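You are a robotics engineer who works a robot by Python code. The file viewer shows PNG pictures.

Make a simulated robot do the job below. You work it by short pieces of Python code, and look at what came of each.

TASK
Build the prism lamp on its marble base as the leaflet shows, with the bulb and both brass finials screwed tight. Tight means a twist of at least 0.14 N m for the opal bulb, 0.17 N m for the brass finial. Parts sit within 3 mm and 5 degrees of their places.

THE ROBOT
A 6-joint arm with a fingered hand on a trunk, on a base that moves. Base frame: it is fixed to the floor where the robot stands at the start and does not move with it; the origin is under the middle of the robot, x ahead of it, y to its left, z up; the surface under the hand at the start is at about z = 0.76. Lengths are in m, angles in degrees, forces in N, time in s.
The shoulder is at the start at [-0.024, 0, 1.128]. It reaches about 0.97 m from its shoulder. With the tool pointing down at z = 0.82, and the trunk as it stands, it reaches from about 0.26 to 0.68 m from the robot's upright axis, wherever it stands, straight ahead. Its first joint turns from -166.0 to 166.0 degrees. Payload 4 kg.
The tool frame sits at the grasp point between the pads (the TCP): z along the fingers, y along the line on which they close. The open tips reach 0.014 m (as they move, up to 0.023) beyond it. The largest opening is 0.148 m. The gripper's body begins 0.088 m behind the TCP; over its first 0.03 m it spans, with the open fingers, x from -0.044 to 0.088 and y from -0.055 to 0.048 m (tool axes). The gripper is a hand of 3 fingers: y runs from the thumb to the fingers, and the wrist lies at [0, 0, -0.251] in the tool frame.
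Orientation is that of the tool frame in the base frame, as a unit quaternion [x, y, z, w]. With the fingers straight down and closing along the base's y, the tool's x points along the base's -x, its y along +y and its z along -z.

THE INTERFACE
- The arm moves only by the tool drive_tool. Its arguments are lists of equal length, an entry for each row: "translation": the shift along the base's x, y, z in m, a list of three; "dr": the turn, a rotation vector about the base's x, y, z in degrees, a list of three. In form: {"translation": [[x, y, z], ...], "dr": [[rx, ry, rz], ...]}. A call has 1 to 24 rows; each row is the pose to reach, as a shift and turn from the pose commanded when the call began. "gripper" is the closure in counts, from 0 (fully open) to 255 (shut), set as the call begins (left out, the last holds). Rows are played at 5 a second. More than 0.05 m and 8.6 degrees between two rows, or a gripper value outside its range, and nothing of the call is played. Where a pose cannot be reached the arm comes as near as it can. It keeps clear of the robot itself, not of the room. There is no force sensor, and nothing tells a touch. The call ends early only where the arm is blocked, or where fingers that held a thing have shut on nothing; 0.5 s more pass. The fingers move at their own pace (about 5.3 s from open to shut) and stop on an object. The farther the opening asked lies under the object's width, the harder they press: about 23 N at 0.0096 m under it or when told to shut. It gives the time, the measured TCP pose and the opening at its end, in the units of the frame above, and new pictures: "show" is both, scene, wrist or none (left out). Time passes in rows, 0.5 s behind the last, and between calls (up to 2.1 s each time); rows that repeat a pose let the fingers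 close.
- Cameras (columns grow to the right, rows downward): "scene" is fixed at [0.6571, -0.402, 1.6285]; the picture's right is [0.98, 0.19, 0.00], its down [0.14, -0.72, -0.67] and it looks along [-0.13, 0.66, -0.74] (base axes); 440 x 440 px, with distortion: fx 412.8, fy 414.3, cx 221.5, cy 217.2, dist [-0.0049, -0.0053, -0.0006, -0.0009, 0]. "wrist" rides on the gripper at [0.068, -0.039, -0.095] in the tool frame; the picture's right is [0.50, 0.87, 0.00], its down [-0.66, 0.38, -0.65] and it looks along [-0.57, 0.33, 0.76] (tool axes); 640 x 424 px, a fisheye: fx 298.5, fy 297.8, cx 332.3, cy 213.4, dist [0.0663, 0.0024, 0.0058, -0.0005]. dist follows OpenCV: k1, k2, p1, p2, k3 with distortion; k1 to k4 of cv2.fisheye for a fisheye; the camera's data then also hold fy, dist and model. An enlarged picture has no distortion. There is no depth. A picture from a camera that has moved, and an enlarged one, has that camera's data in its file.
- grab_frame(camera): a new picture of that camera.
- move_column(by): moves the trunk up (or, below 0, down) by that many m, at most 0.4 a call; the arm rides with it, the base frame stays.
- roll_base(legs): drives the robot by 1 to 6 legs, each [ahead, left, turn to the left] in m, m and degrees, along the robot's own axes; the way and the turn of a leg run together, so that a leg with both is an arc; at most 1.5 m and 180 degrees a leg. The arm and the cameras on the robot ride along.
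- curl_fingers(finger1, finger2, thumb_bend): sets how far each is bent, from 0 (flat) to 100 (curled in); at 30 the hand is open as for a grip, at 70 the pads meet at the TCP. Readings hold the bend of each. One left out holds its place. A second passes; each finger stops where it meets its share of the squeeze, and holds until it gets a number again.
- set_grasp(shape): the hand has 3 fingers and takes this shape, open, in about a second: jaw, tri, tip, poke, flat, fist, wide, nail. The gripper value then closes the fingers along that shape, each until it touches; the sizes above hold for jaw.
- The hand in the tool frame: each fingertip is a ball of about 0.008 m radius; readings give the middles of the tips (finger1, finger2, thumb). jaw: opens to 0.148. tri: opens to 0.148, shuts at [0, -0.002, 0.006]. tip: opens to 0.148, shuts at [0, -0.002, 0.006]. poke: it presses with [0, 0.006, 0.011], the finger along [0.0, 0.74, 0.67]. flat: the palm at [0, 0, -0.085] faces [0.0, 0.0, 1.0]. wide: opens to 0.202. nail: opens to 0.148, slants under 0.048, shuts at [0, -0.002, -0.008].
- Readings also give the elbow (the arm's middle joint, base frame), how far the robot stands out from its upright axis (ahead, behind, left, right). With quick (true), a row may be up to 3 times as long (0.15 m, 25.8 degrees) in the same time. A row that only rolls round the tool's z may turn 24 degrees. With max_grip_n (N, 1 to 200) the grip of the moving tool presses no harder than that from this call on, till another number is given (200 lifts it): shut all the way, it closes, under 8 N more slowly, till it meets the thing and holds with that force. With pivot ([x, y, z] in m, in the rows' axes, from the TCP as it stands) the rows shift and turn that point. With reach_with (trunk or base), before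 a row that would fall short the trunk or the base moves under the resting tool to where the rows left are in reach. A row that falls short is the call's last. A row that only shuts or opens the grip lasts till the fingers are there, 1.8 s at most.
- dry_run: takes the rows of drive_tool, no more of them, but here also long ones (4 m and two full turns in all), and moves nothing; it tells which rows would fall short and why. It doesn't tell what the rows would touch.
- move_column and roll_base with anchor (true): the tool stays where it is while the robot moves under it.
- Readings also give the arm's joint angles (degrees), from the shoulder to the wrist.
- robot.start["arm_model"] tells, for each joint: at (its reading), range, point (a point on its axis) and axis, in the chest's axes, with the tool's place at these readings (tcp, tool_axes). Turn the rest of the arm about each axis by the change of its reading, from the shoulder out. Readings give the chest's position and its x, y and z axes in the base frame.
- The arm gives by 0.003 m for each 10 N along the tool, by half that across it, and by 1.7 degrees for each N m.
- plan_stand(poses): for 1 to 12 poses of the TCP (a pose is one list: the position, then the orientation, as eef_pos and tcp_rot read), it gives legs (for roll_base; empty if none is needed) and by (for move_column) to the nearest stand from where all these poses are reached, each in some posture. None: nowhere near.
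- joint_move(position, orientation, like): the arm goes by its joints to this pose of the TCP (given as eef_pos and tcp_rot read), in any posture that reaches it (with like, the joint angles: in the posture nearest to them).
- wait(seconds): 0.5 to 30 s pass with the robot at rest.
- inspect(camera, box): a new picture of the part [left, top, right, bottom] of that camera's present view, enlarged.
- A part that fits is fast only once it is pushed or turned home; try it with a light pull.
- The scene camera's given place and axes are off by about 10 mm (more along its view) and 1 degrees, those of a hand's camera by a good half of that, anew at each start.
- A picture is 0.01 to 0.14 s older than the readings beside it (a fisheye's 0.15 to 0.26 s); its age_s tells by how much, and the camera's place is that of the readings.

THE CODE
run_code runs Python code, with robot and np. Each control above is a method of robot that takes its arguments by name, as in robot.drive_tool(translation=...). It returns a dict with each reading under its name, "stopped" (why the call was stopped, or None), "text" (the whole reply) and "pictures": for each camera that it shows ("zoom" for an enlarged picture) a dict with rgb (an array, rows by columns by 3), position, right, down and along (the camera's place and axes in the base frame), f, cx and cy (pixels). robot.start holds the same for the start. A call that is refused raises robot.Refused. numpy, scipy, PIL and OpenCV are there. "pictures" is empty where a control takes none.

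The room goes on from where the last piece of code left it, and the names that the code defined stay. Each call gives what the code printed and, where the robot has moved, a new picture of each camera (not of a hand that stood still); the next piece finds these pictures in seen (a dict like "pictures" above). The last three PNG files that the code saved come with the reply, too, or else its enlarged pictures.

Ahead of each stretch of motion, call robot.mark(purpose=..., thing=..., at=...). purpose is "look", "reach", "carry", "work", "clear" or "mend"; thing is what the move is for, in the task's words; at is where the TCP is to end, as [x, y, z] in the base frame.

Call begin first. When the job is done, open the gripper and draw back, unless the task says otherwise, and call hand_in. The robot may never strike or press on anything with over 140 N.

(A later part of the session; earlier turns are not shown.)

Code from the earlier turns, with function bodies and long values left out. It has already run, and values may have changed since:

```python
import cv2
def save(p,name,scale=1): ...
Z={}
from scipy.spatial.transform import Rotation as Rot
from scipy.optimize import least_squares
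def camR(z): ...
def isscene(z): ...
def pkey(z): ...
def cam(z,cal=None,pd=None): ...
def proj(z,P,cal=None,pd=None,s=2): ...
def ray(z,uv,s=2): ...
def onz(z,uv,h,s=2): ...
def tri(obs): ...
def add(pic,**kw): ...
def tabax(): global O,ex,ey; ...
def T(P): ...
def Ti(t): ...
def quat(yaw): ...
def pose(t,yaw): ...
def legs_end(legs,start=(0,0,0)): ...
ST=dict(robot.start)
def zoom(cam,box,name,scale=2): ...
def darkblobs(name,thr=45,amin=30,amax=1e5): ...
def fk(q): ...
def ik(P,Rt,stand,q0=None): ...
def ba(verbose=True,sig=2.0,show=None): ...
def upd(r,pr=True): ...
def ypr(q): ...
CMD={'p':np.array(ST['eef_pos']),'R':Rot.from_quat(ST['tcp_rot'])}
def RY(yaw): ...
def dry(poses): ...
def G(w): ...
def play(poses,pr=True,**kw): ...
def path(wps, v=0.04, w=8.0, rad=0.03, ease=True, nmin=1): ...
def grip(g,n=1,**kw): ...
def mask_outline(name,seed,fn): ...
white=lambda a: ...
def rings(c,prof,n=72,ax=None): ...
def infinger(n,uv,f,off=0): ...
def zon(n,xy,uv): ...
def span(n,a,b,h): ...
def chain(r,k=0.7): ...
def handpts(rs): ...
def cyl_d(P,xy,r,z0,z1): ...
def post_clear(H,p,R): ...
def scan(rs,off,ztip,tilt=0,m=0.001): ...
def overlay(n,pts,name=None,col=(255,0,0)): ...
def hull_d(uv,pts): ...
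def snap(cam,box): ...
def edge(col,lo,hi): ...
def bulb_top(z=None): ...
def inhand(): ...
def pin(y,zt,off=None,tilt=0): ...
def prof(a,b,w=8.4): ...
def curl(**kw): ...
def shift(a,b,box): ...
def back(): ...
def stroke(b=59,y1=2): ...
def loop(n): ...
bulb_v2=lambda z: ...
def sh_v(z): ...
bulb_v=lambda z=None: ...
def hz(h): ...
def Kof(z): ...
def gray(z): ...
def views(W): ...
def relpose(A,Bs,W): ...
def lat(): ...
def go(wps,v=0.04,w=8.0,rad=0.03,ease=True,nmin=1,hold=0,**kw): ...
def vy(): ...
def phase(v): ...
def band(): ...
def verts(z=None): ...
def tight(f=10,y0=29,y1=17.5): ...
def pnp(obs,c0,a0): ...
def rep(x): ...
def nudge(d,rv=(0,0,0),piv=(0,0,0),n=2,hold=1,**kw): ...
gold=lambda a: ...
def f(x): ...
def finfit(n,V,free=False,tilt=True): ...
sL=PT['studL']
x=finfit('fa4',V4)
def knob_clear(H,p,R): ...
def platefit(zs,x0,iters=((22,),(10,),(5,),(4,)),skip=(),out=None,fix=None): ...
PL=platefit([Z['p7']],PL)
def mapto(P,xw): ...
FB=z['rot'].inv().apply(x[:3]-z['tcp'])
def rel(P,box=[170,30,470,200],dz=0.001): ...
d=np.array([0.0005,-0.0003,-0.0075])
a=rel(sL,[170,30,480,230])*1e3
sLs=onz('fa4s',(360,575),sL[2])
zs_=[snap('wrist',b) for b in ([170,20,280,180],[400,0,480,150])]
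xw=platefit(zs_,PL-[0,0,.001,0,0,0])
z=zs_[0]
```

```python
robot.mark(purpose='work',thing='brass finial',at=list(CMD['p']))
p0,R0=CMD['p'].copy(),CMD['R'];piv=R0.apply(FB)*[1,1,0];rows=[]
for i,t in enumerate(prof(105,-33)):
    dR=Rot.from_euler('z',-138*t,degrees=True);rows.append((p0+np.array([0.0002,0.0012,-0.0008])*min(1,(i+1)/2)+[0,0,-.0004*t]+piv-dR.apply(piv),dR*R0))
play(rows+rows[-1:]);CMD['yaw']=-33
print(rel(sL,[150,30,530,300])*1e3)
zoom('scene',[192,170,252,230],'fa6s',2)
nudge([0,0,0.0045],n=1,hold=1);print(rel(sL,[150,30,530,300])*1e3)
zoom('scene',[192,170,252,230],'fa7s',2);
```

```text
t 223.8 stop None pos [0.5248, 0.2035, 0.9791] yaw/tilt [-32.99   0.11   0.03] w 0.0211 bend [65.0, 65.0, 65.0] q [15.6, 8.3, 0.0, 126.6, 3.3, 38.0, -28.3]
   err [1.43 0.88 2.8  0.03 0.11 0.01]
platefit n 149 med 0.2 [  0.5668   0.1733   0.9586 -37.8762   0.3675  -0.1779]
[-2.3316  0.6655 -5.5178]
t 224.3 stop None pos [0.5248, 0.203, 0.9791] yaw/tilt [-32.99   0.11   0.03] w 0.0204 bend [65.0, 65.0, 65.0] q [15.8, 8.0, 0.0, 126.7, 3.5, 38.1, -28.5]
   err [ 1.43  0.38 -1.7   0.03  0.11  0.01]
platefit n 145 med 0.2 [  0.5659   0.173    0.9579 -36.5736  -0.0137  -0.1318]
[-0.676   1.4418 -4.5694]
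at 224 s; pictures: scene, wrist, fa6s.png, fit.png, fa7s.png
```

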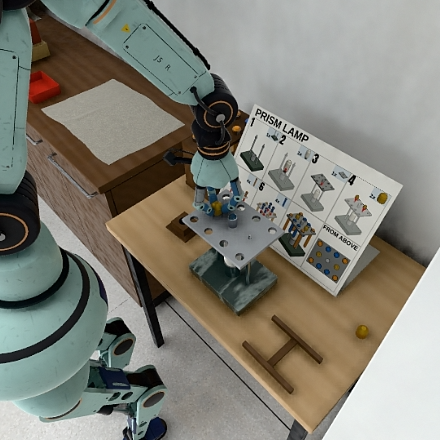

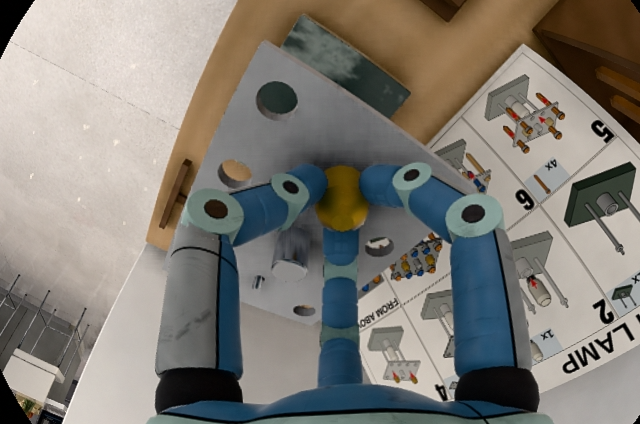

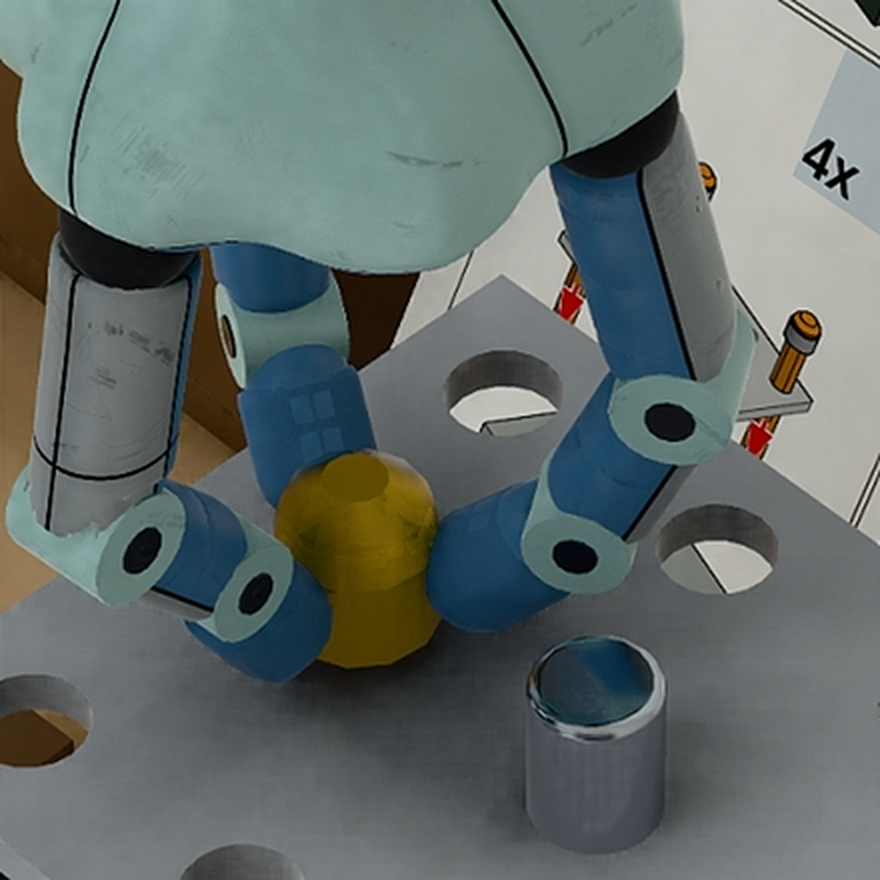

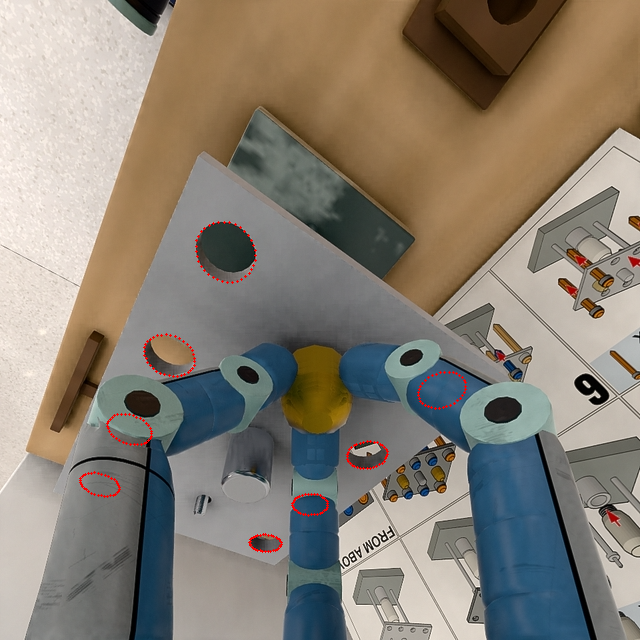

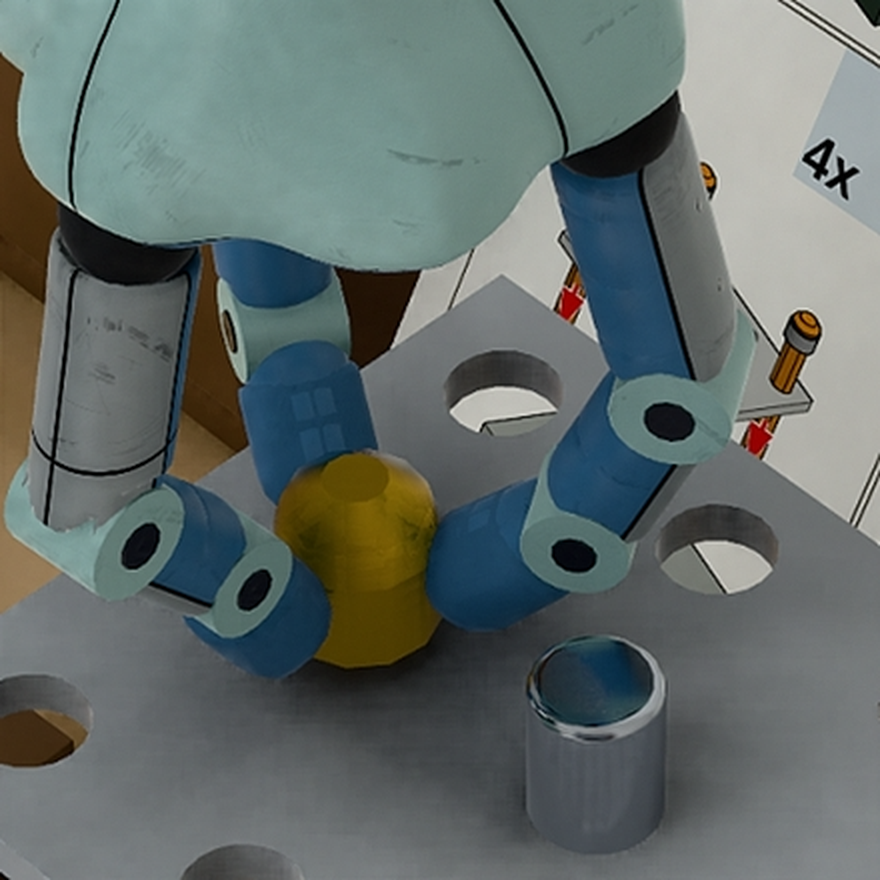

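```python
def roll(y1,w=21,hold=0,**kw):
    y0=CMD['yaw'];ys=[y0+t*(y1-y0) for t in prof(y0,y1,w)]+[y1]*hold
    # split so that no call turns more than 170 degrees from its start unless the interface takes long rotation vectors
    tr=[[0,0,0]]*len(ys);ax=-CMD['R'].apply([0,0,1]);dr=[(ax*(y-y0)).tolist() for y in ys]
    r=upd(robot.drive_tool(translation=tr,dr=dr,**kw),False)
    if r['stopped']: print(r['text']);raise RuntimeError(r['stopped'])
    CMD['R']=Rot.from_rotvec(np.radians(dr[-1]))*CMD['R'];CMD['yaw']=y1
    r['err']=np.r_[(np.array(r['eef_pos'])-CMD['p'])*1e3,np.degrees((Rot.from_quat(r['tcp_rot'])*CMD['R'].inv()).as_rotvec())]
    print('roll t',r['t'],'j7',r['joint angles'][6],'err',np.round(r['err'],2),'w',r['width'],'lat',lat());return r
FX=np.array([0.5244,0.2033])
robot.mark(purpose='work',thing='brass finial',at=list(np.r_[FX,0.987]))
grip(G(0.031),pr=False)
go([np.r_[FX,0.9895,-33]],pr=False)
roll(105)
go([np.r_[FX,0.9865,105]],pr=False);grip(255,max_grip_n=8);print(ST['fingertips'])
zoom('scene',[192,170,252,230],'fa7s',2);zoom('wrist',[285,125,405,245],'fa5',1);
```

```text
roll t 228.2 j7 -166.0 err [ 0.6   0.5   1.4  -0.27  0.21 -0.05] w 0.0315 lat [-0.8 -0.2 -0.1]
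t 230.0 stop None pos [0.5242, 0.2017, 0.9875] yaw/tilt [104.7   0.3  -0.2] w 0.0217 bend [66.0, 65.0, 64.0] q [15.7, 7.5, 0.0, 125.8, 3.0, 39.9, -165.7]
   err [-0.2 -1.6  1.  -0.2  0.3 -0.3]
[[0.014, 0.008, 0.0063], [-0.0146, 0.0089, 0.0052], [0.0002, -0.0191, 0.0052]]
at 230 s; pictures: scene, wrist, fa7s.png, fa5.png
```

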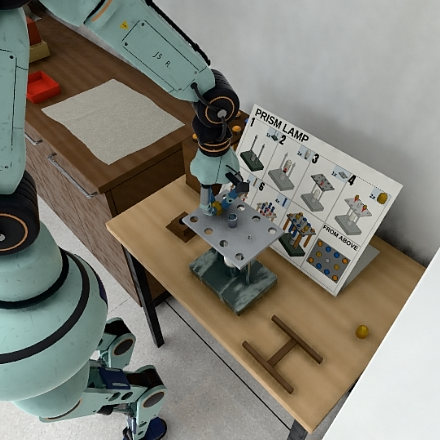

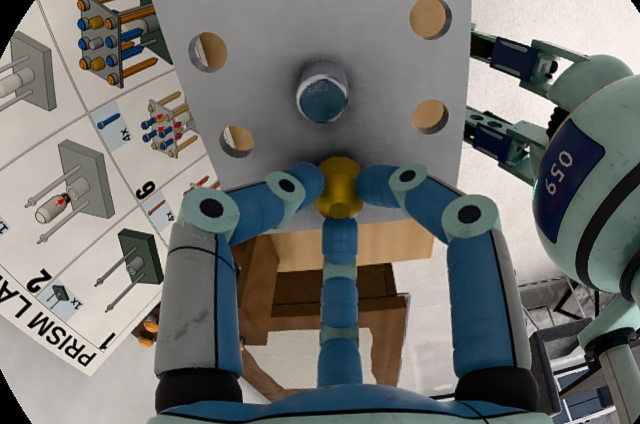

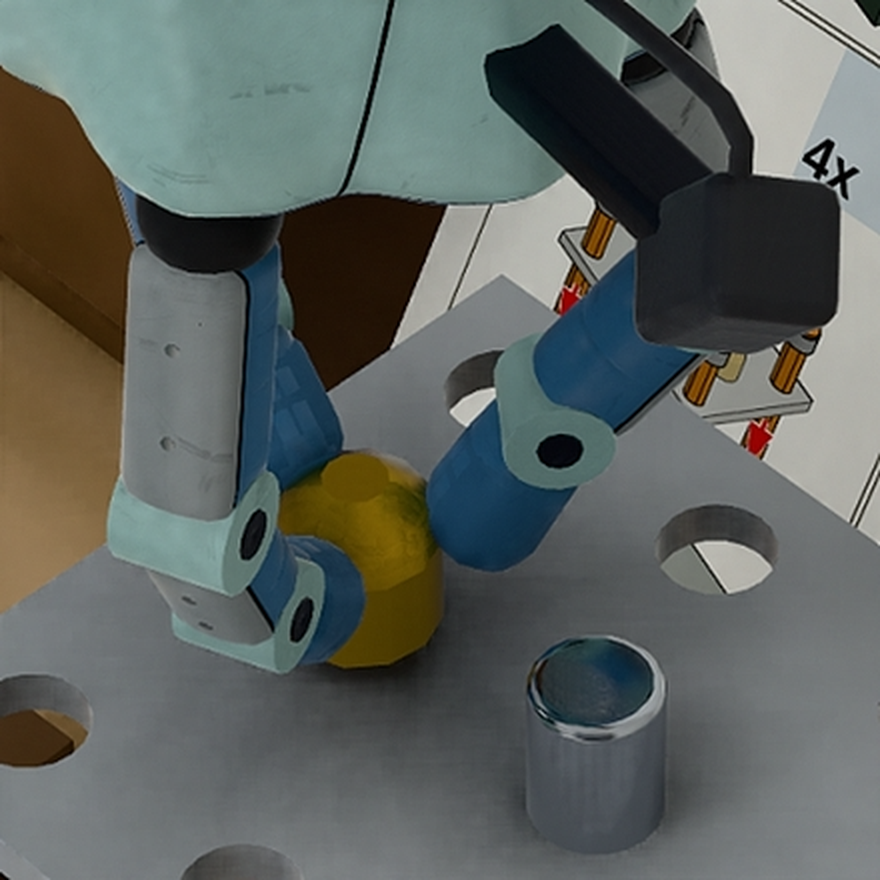

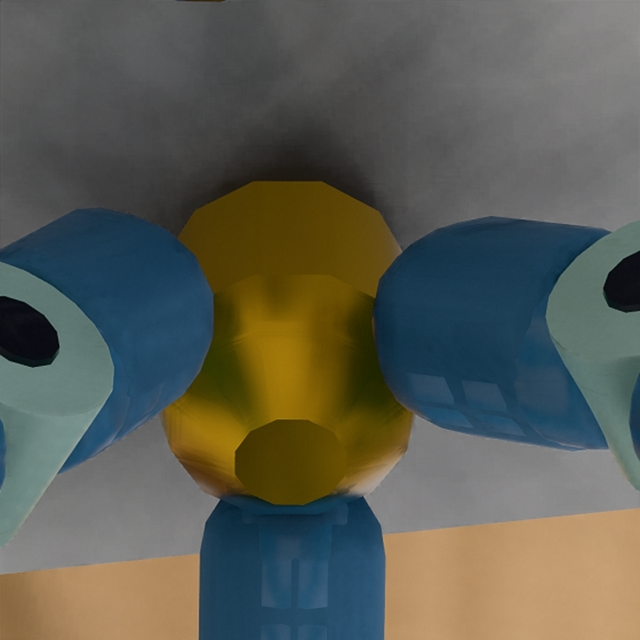

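```python
robot.mark(purpose='work',thing='brass finial',at=list(CMD['p']))
roll(-225,w=18,hold=1);print(ST['fingertips'])
zoom('scene',[192,170,252,230],'fa7s',2);zoom('wrist',[285,125,405,245],'fa5',1);
```

```text
roll t 234.5 j7 164.0 err [ 0.3  -1.8   1.3  -0.15 -0.06  0.08] w 0.022 lat [-0.1  0.4  0.2]
[[0.014, 0.008, 0.0063], [-0.0149, 0.0081, 0.0048], [0.0002, -0.0191, 0.0052]]
at 235 s; pictures: scene, wrist, fa7s.png, fa5.png
```

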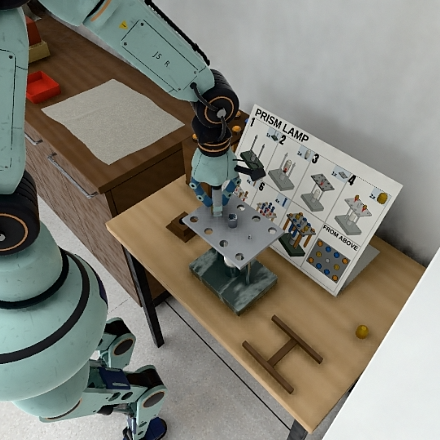

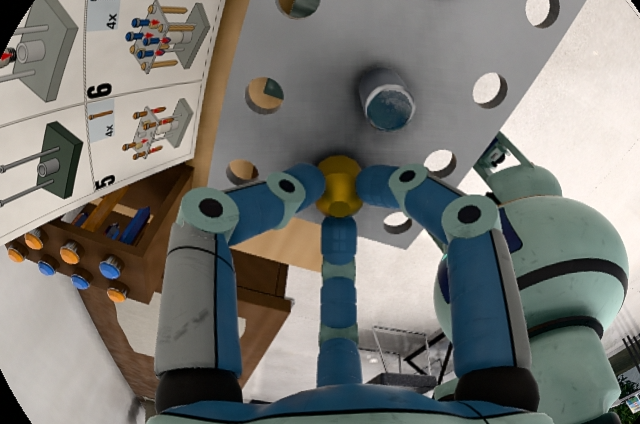

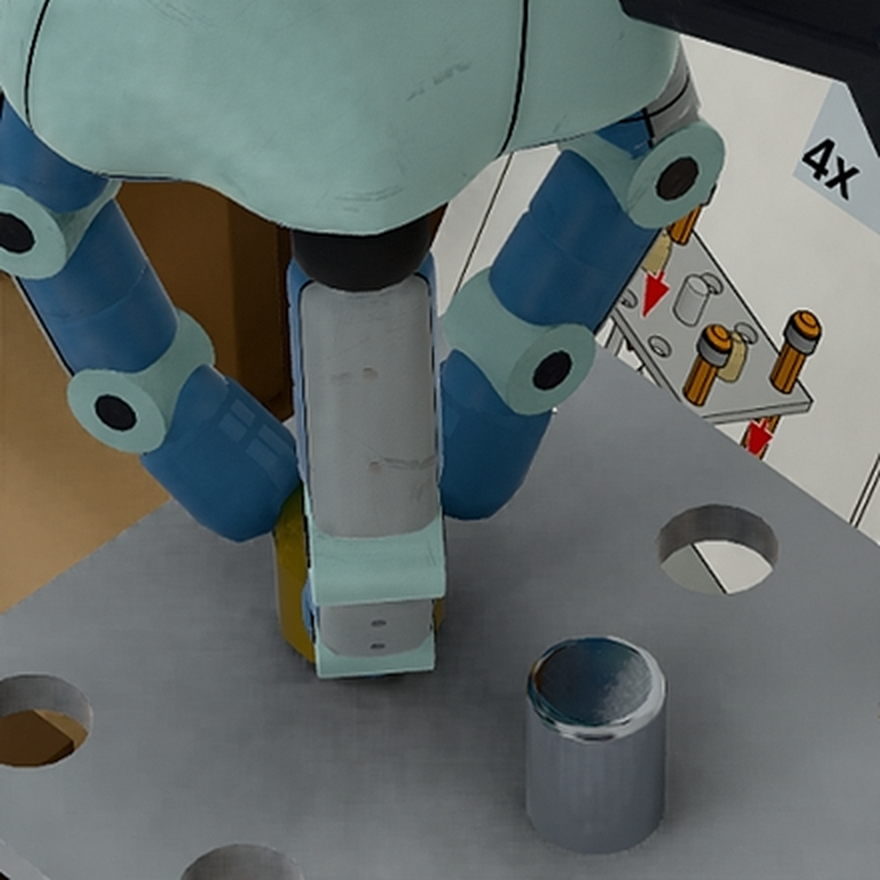

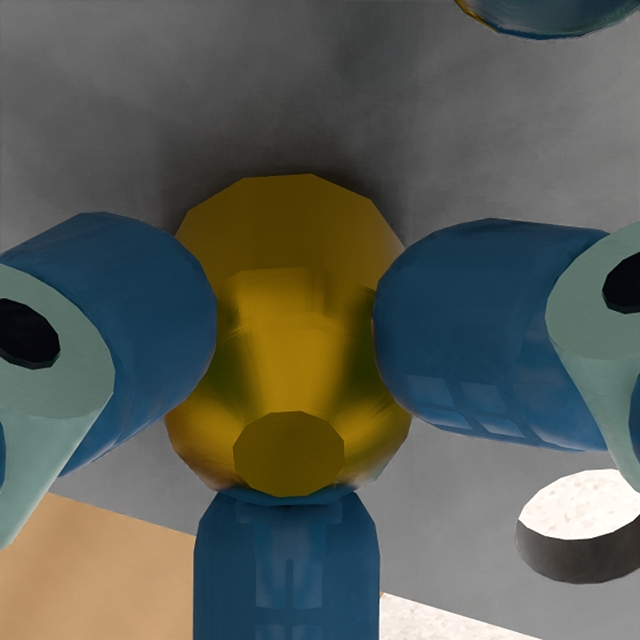

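```python
def regrip(zg,f=8,y=105):
    grip(G(0.030),pr=False)
    go([np.r_[FX,0.990,CMD['yaw']]],pr=False)
    roll(y,w=23)
    go([np.r_[FX,zg,y]],pr=False);grip(255,max_grip_n=f);print(ST['fingertips'])
robot.mark(purpose='work',thing='brass finial',at=list(np.r_[FX,0.9855]))
regrip(0.9853)
zoom('scene',[192,170,252,230],'fa7s',2);zoom('wrist',[285,125,405,245],'fa5',1);
```

```text
roll t 240.0 j7 -166.8 err [ 1.6  -0.4   1.6   0.07  0.09  0.27] w 0.0322 lat [-0.2  0.5 -0.2]
t 241.7 stop None pos [0.5254, 0.2028, 0.986] yaw/tilt [104.95   0.09   0.07] w 0.0204 bend [65.0, 65.0, 64.0] q [15.8, 7.4, 0.0, 126.1, 3.5, 39.4, -166.5]
   err [ 1.   -0.5   0.7   0.07  0.09 -0.05]
[[0.015, 0.0085, 0.006], [-0.0153, 0.0094, 0.0049], [-0.001, -0.018, 0.0055]]
at 242 s; pictures: scene, wrist, fa7s.png, fa5.png
```

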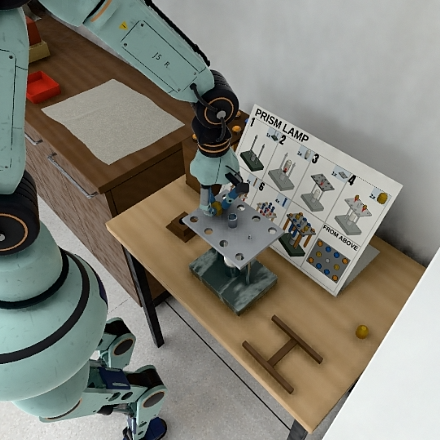

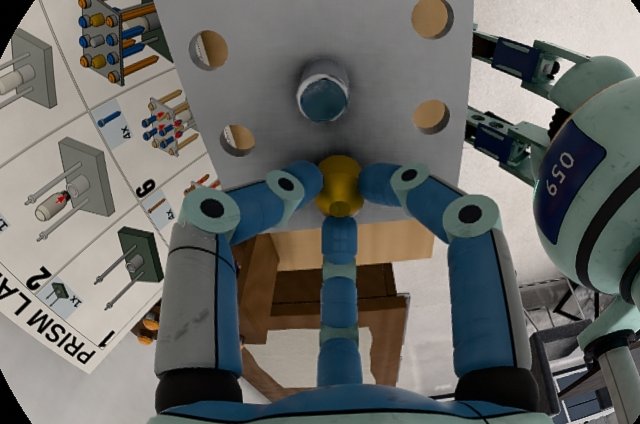

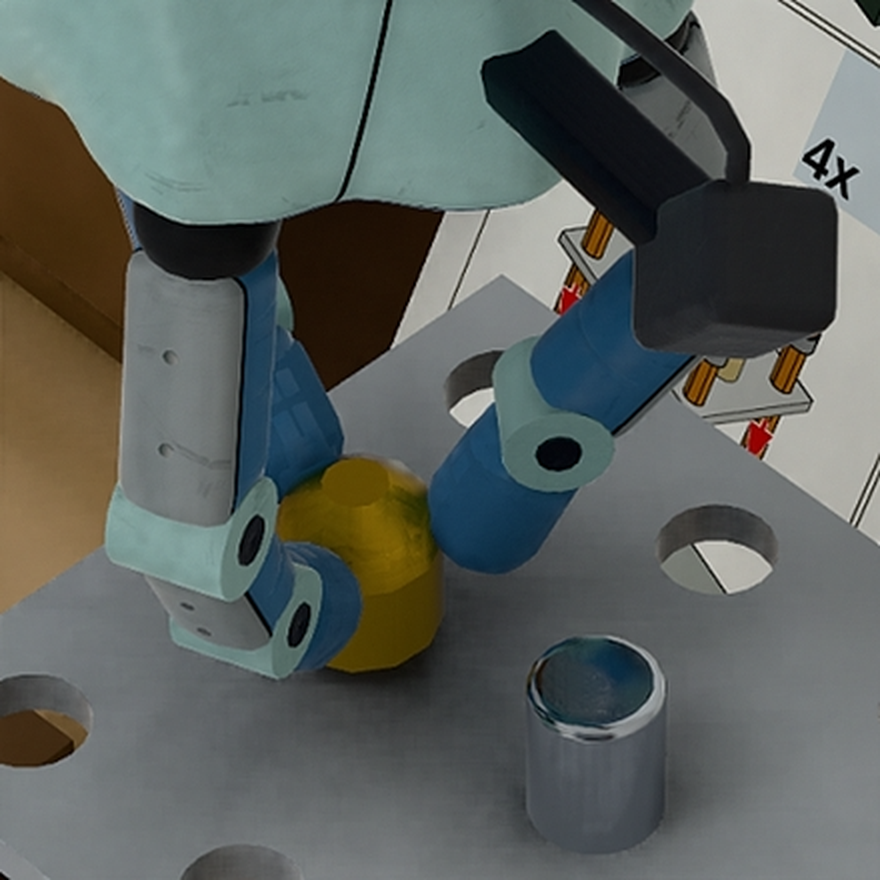

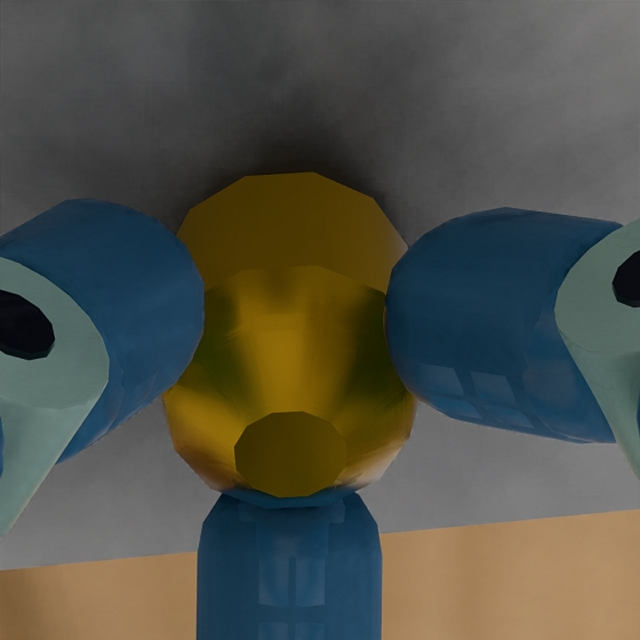

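```python
def gapof(n,S,vfront,r=0.0126):
    zs=np.linspace(.955,.97,151);vs=np.array([proj(n,rings(np.r_[S[:2],h],[(r,0)]))[:,1].max() for h in zs]);return (np.interp(-vfront,-vs,zs)-PL[2])*1e3
print('gap',gapof('fa7s',sLs,672),'r',span('fa7s',(277,560),(443,560),.975)/2,zon('fa7s',sLs,(355,482)))
def finphase(z=None):
    z=z or snap('wrist',[285,125,405,245]);a=z['rgb'].astype(float);m=((a[...,2]<0.45*a[...,0])&(a[...,0]>40)).astype(np.float32)
    m=cv2.GaussianBlur(m,(0,0),1);us=np.arange(205,380);e=[]
    for u in us:
        col=m[100:330,u];i=int(np.argmax(col>.5));e.append(100+i-(col[i]-.5)/(col[i]-col[i-1]+1e-9))
    # back-project on a level plane, fit a circle, take the 12th harmonic
    P=np.array([onz(z,(u,v),PL[2]+.001,s=1) for u,v in zip(us,e)])[:,:2];y=np.radians(ypr(z['rot'].as_quat())[0])
    def f(x):
        d=P-x[:2];th=(np.arctan2(d[:,1],d[:,0])-y-x[2])%(np.pi/6)-np.pi/12;return (np.hypot(*d.T)*np.cos(th)-.0127*np.cos(np.pi/12))*1e4
    s=min((least_squares(f,np.r_[z['tcp'][:2],a0],x_scale=[.001,.001,.1],loss='soft_l1') for a0 in np.radians([0,7.5,15,22.5])),key=lambda s:s.cost)
    return round(np.degrees(s.x[2])%30,1),round(np.std(s.fun),2)
print(finphase())
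robot.mark(purpose='work',thing='brass finial',at=list(CMD['p']))
roll(-225,w=18,hold=1);print(ST['fingertips'],finphase())
zoom('wrist',[285,125,405,245],'fa5',1);
```

```text
gap 1.9353261027506008 r 0.012125114335079247 (np.float64(0.9882), np.float64(1.9))
(np.float64(20.1), np.float64(0.21))
roll t 246.1 j7 163.1 err [-0.2  -1.3  -0.7   0.09  0.21  0.18] w 0.0206 lat [ 0.6  0.6 -1. ]
[[0.0136, 0.0085, 0.0045], [-0.0151, 0.008, 0.0057], [-0.001, -0.018, 0.0055]] (np.float64(21.0), np.float64(0.21))
at 246 s; pictures: scene, wrist, fa5.png
```

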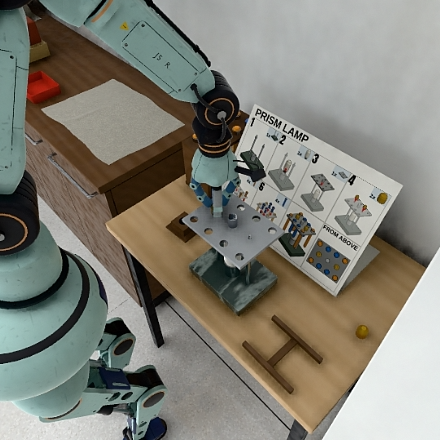

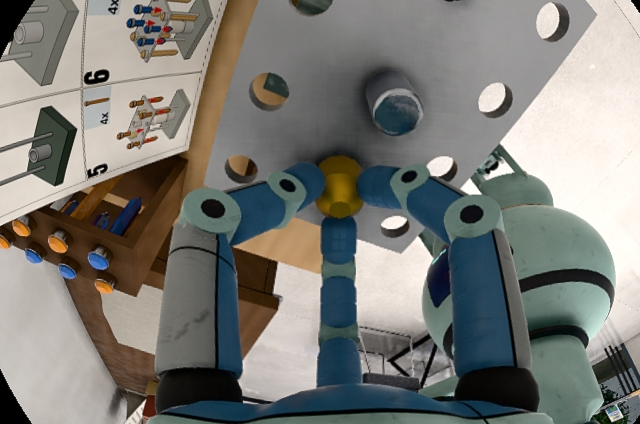

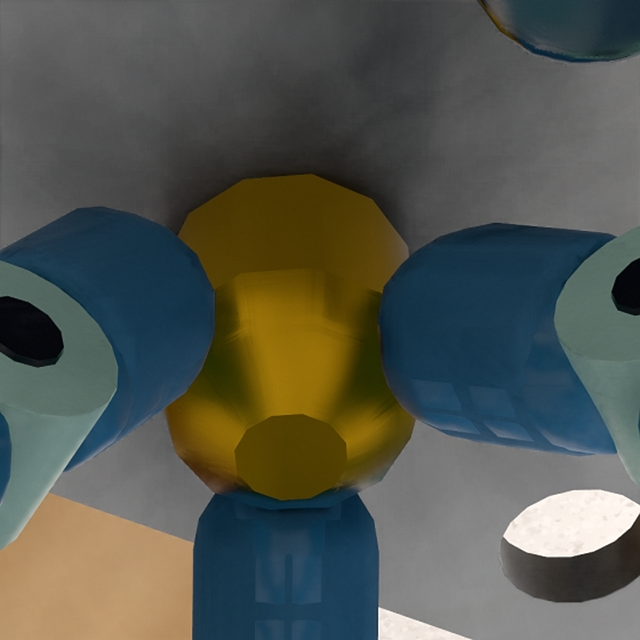

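```python
def rundown(zg,stops=(-15,-135,-225)):
    regrip(zg);p0=finphase()[0];zoom('scene',SBOX,'fa7s',2)
    for y in stops:
        roll(y,w=18,hold=0);p=finphase();d=(p[0]-p0+3)%30-3;print('  slip',round(d,1),p)
        if d>4.5: return True
        p0=p[0]
    return False
SBOX=[192,170,252,230]
robot.mark(purpose='work',thing='brass finial',at=list(np.r_[FX,0.985]))
print(rundown(0.985))
zoom('wrist',[285,125,405,245],'fa5',1);
```

```text
roll t 251.3 j7 -166.3 err [-0.4   0.1   1.3  -0.13  0.39  0.27] w 0.0305 lat [ 0.2  1.4 -0.4]
t 253.2 stop None pos [0.5247, 0.2021, 0.9863] yaw/tilt [104.95   0.09   0.07] w 0.0205 bend [66.0, 65.0, 64.0] q [15.8, 7.5, 0.0, 126.0, 3.3, 39.7, -166.3]
   err [ 0.3  -1.2   1.3   0.07  0.09 -0.05]
[[0.0142, 0.0088, 0.0044], [-0.0154, 0.0091, 0.0052], [0.0005, -0.017, 0.0068]]
roll t 255.2 j7 -45.7 err [-0.5   0.2   0.6  -0.13 -0.1  -0.29] w 0.0205 lat [-0. -1.  0.]
  slip 2.5 (np.float64(24.0), np.float64(0.39))
roll t 257.4 j7 74.2 err [ 1.8   0.2  -0.1  -0.02 -0.26  0.03] w 0.0207 lat [ 0.1 -0.6 -0.6]
  slip -0.6 (np.float64(23.4), np.float64(0.35))
roll t 259.1 j7 163.6 err [ 0.1  -1.1   1.1   0.15  0.06 -0.18] w 0.0197 lat [ 0.1 -0.4 -0.6]
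  slip -0.8 (np.float64(22.6), np.float64(0.26))
False
at 259 s; pictures: scene, wrist, fa7s.png, fa5.png
```

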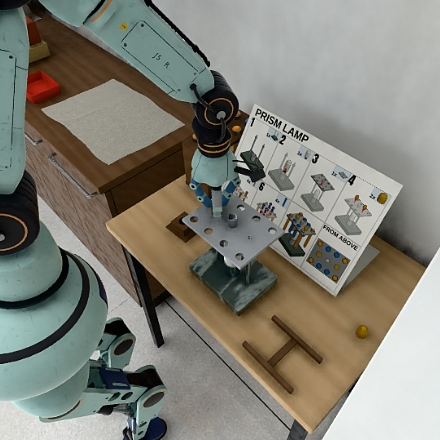

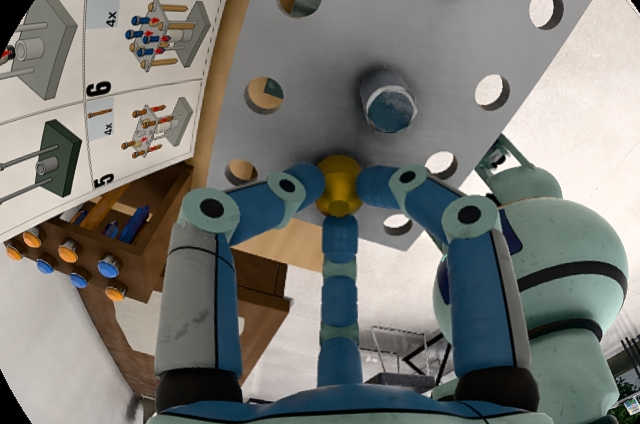

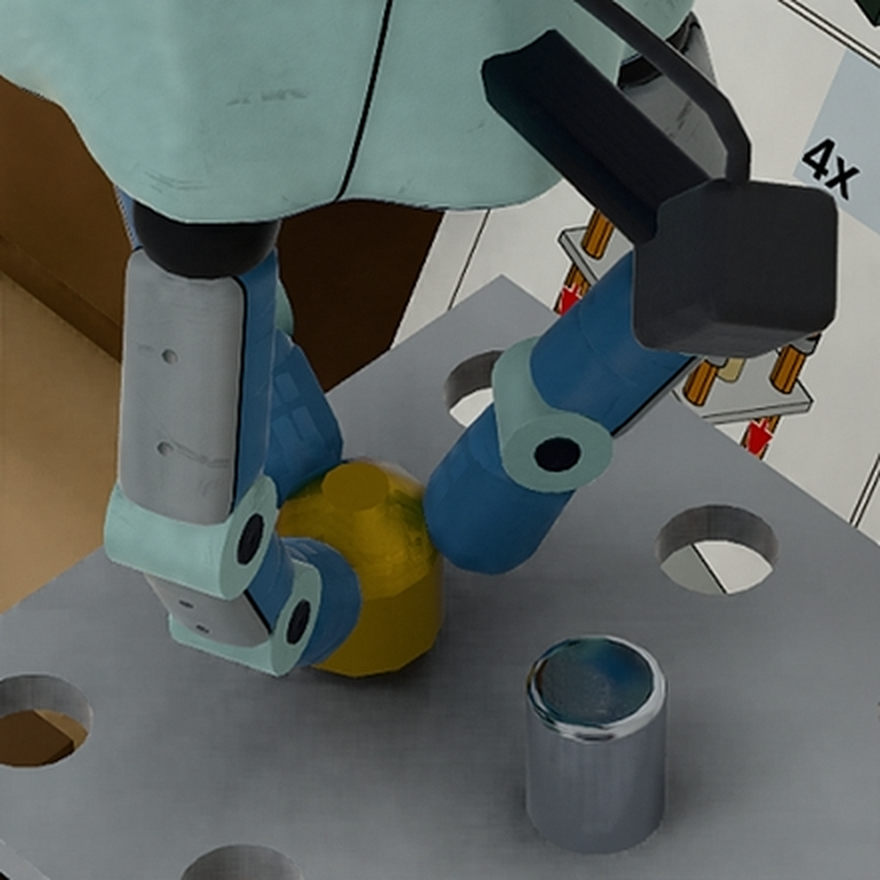

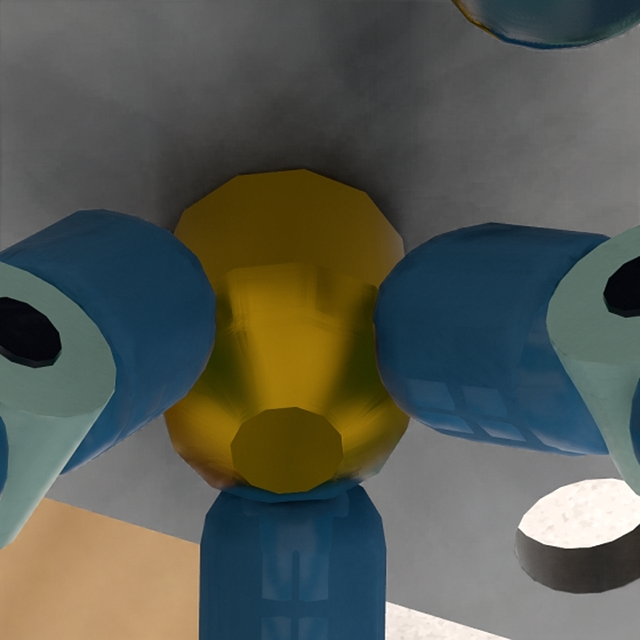

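```python
robot.mark(purpose='work',thing='brass finial',at=list(np.r_[FX,0.9845]))
print(rundown(0.9845,stops=(0,-105,-220)),CMD['yaw'])
zoom('wrist',[285,125,405,245],'fa5',1);
```

```text
roll t 264.4 j7 -166.6 err [ 0.6  -0.4   0.6  -0.   -0.   -0.05] w 0.0307 lat [-0.9 -0.3 -0.5]
t 266.3 stop None pos [0.5252, 0.2034, 0.9863] yaw/tilt [104.95  -0.05   0.25] w 0.0202 bend [65.0, 65.0, 64.0] q [15.8, 7.4, 0.0, 126.2, 3.4, 39.0, -166.4]
   err [ 0.8   0.1   1.8   0.25 -0.05 -0.05]
[[0.0145, 0.0078, 0.0052], [-0.0151, 0.0079, 0.0055], [-0.0006, -0.0181, 0.0052]]
roll t 268.2 j7 -61.2 err [-0.2  -0.1   1.1   0.23 -0.11 -0.11] w 0.0201 lat [ 0.2 -0.3  0.7]
  slip 1.6 (np.float64(24.3), np.float64(0.42))
roll t 270.0 j7 44.3 err [ 0.3  -0.3   0.9  -0.2  -0.3  -0.11] w 0.02 lat [-0.6 -0.9  0.7]
  slip 1.5 (np.float64(25.8), np.float64(0.53))
roll t 272.0 j7 158.9 err [-0.6  -0.1   1.1   0.08  0.22 -0.24] w 0.02 lat [0.5 0.6 0.5]
  slip -0.2 (np.float64(25.6), np.float64(0.33))
False -220
at 272 s; pictures: scene, wrist, fa7s.png, fa5.png
```

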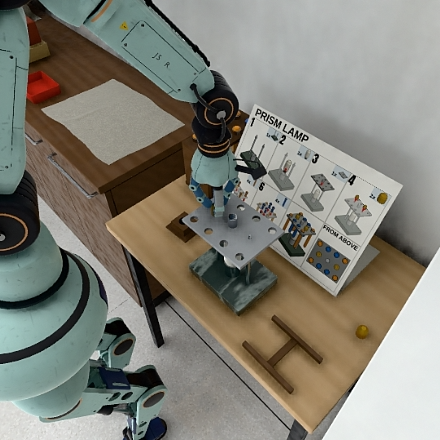

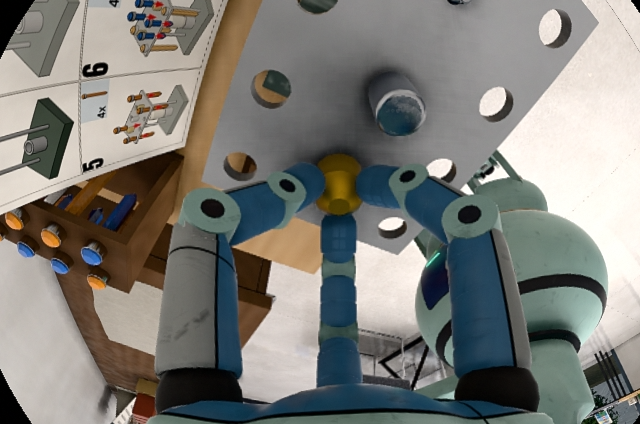

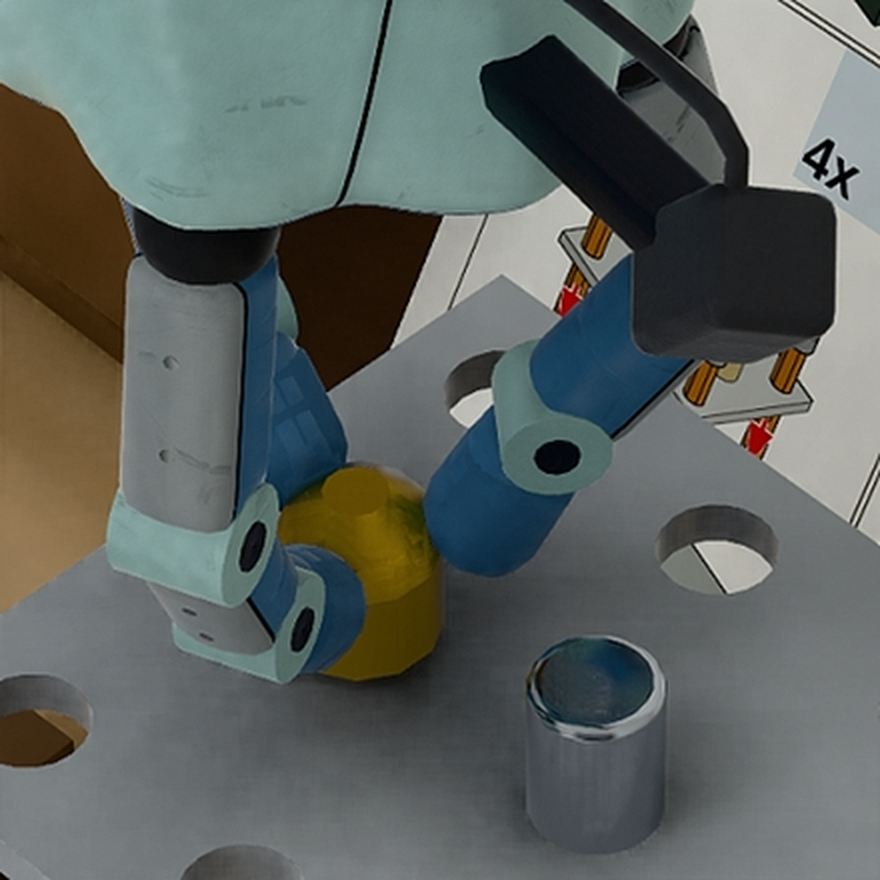

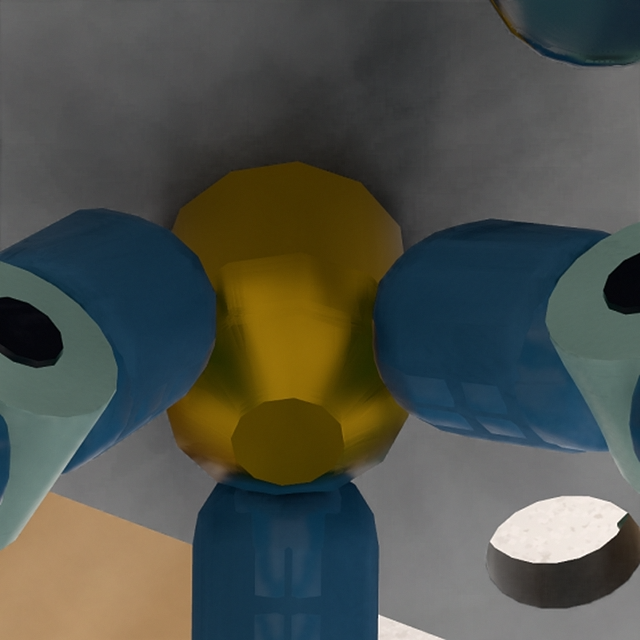

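```python
print(platefit([snap('scene',[175,180,295,300])],PL),PL)
robot.mark(purpose='work',thing='brass finial',at=list(np.r_[FX,0.978]))
regrip(0.978,f=14,y=105);p0=finphase();print(p0);zoom('scene',SBOX,'fa7s',2)
for y in (60,15,-32):
    r=roll(y,w=12,hold=1);p=finphase();d=(p[0]-p0[0]+3)%30-3;print('  slip',round(d,1),p)
    if d>4.5: break
    p0=p
zoom('wrist',[285,125,405,245],'fa5',1);
```

```text
platefit n 253 med 0.17 [  0.5651   0.1746   0.9591 -36.4928  -0.088   -0.1278]
[  0.5651   0.1746   0.9591 -36.4928  -0.088   -0.1278] [  0.5651   0.1746   0.9592 -36.4665  -0.0711  -0.1383]
roll t 277.3 j7 -166.0 err [-0.1  -0.7   1.   -0.12 -0.34  0.11] w 0.0312 lat [-0.2 -0.  -0.1]
t 279.4 stop None pos [0.5237, 0.2029, 0.9779] yaw/tilt [104.95  -0.11  -0.23] w 0.0223 bend [66.0, 66.0, 64.0] q [15.5, 8.3, 0.0, 126.7, 3.0, 37.7, -165.7]
   err [-0.7  -0.4  -0.1  -0.23 -0.11 -0.05]
[[0.0136, 0.009, 0.0052], [-0.0146, 0.0083, 0.0051], [0.0005, -0.0186, 0.0048]]
(np.float64(0.2), np.float64(0.35))
roll t 280.8 j7 -121.6 err [-0.3  -0.1  -1.8  -0.02  0.26  0.16] w 0.0214 lat [-0.3 -2.1  0.5]
  slip 5.6 (np.float64(5.8), np.float64(0.25))
at 281 s; pictures: scene, wrist, fa7s.png, fa5.png
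```

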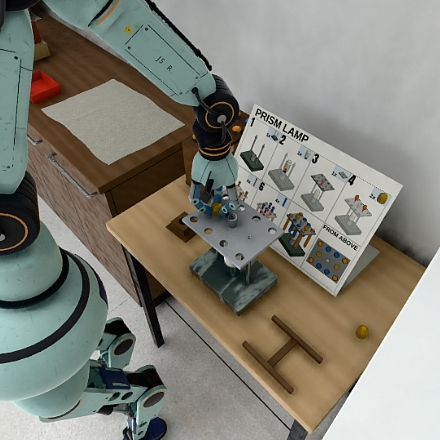

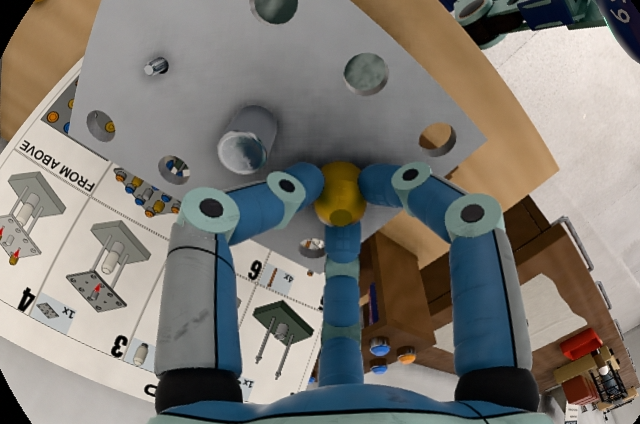

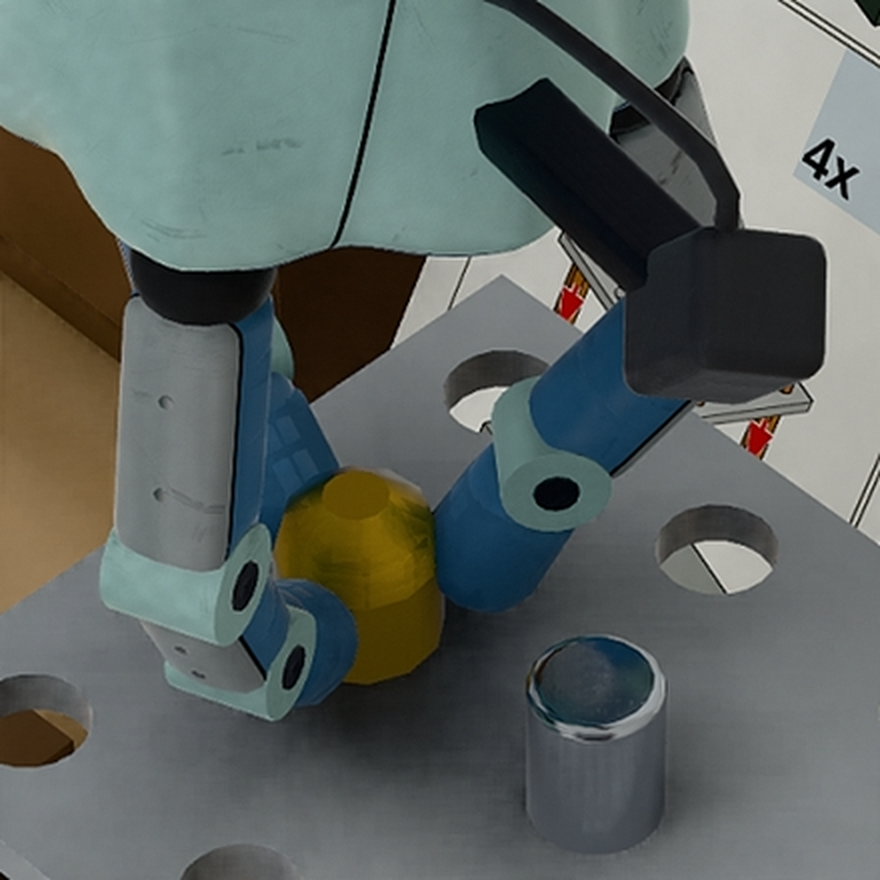

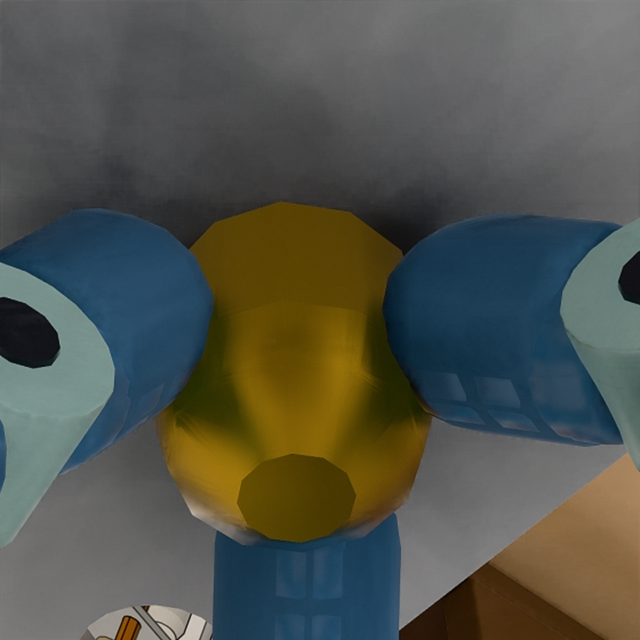

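```python
def vyaw():
    z=snap('wrist',[120,10,540,290]);xw=platefit([z],PL-[0,0,.001,0,0,0],fix=np.array([0,0,0,0,5,5]));return (ypr(z['rot'].as_quat())[0]-(xw[3]-PL[3])-CMD['yaw']+180)%360-180
robot.mark(purpose='work',thing='brass finial',at=list(CMD['p']))
p0=finphase()
for y in (48,36,24):
    r=roll(y,w=6,hold=2,gripper=255,max_grip_n=20);p=finphase();d=(p[0]-p0[0]+3)%30-3;v=vyaw();print('  slip',round(d,1),p,'vision lag',round(v,2));p0=p
    if d>8 or v>0.6: break
zoom('wrist',[285,125,405,245],'fa5',1);
```

```text
roll t 282.0 j7 -109.5 err [-0.2   0.1  -2.3  -0.15  0.06  0.16] w 0.0212 lat [-0.3 -2.1 -0.2]
platefit n 197 med 0.18 [  0.5645   0.175    0.9587 -36.6387  -0.104   -0.269 ]
  slip 2.0 (np.float64(8.0), np.float64(0.24)) vision lag 0.33
roll t 283.2 j7 -97.8 err [ 0.1   1.   -1.4   0.04 -0.11  0.25] w 0.0214 lat [-0.3 -2.1 -0.2]
platefit n 191 med 0.19 [  0.5653   0.1731   0.9578 -36.8471  -0.0393  -0.2923]
  slip 1.5 (np.float64(9.5), np.float64(0.25)) vision lag 0.63
at 283 s; pictures: scene, wrist, fa5.png
```

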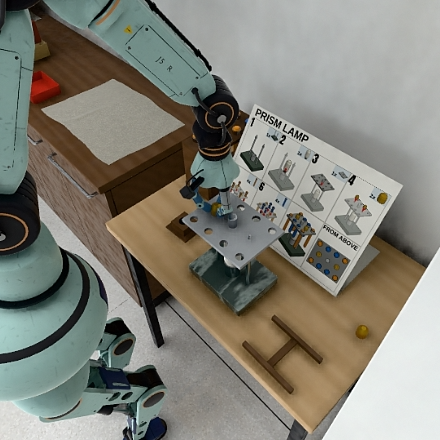

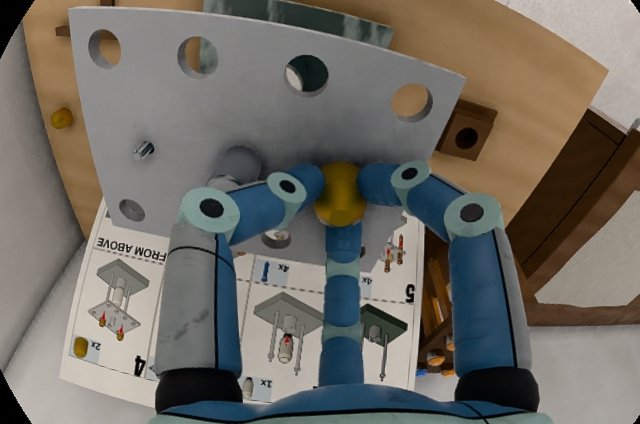

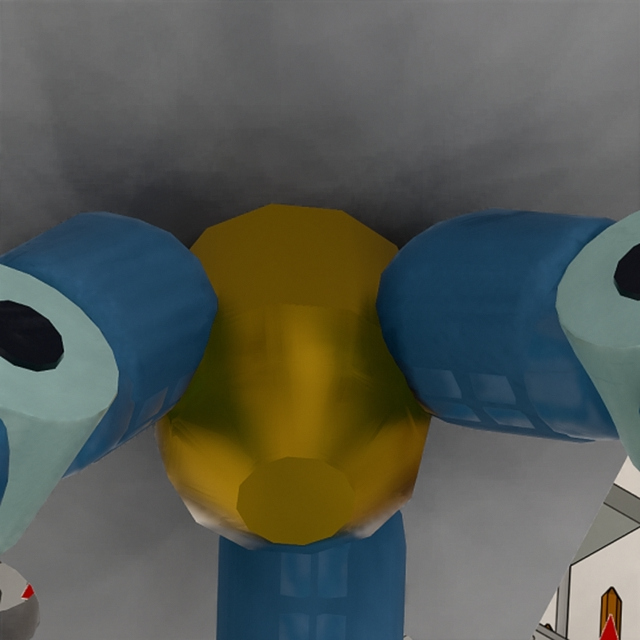

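```python
for y in (24,12,0):
    r=roll(y,w=6,hold=2);p=finphase();d=(p[0]-p0[0]+3)%30-3;v=vyaw();print('  slip',round(d,1),p,'vision lag',round(v,2));p0=p
    if d>8 or min(v,r['err'][5])>0.5: break
zoom('wrist',[285,125,405,245],'fa5',1);print(platefit([snap('scene',[175,180,295,300])],PL))
```

```text
roll t 284.4 j7 -86.2 err [ 0.1   1.1  -1.6   0.2   0.16  0.6 ] w 0.0216 lat [-1.3 -2.1  0.2]
platefit n 210 med 0.18 [  0.5651   0.1736   0.9577 -36.8481  -0.0912  -0.2198]
  slip 2.9 (np.float64(12.4), np.float64(0.25)) vision lag 0.98
platefit n 253 med 0.18 [  0.5649   0.1746   0.959  -36.668   -0.0906  -0.1436]
[  0.5649   0.1746   0.959  -36.668   -0.0906  -0.1436]
at 284 s; pictures: scene, wrist, fa5.png
```

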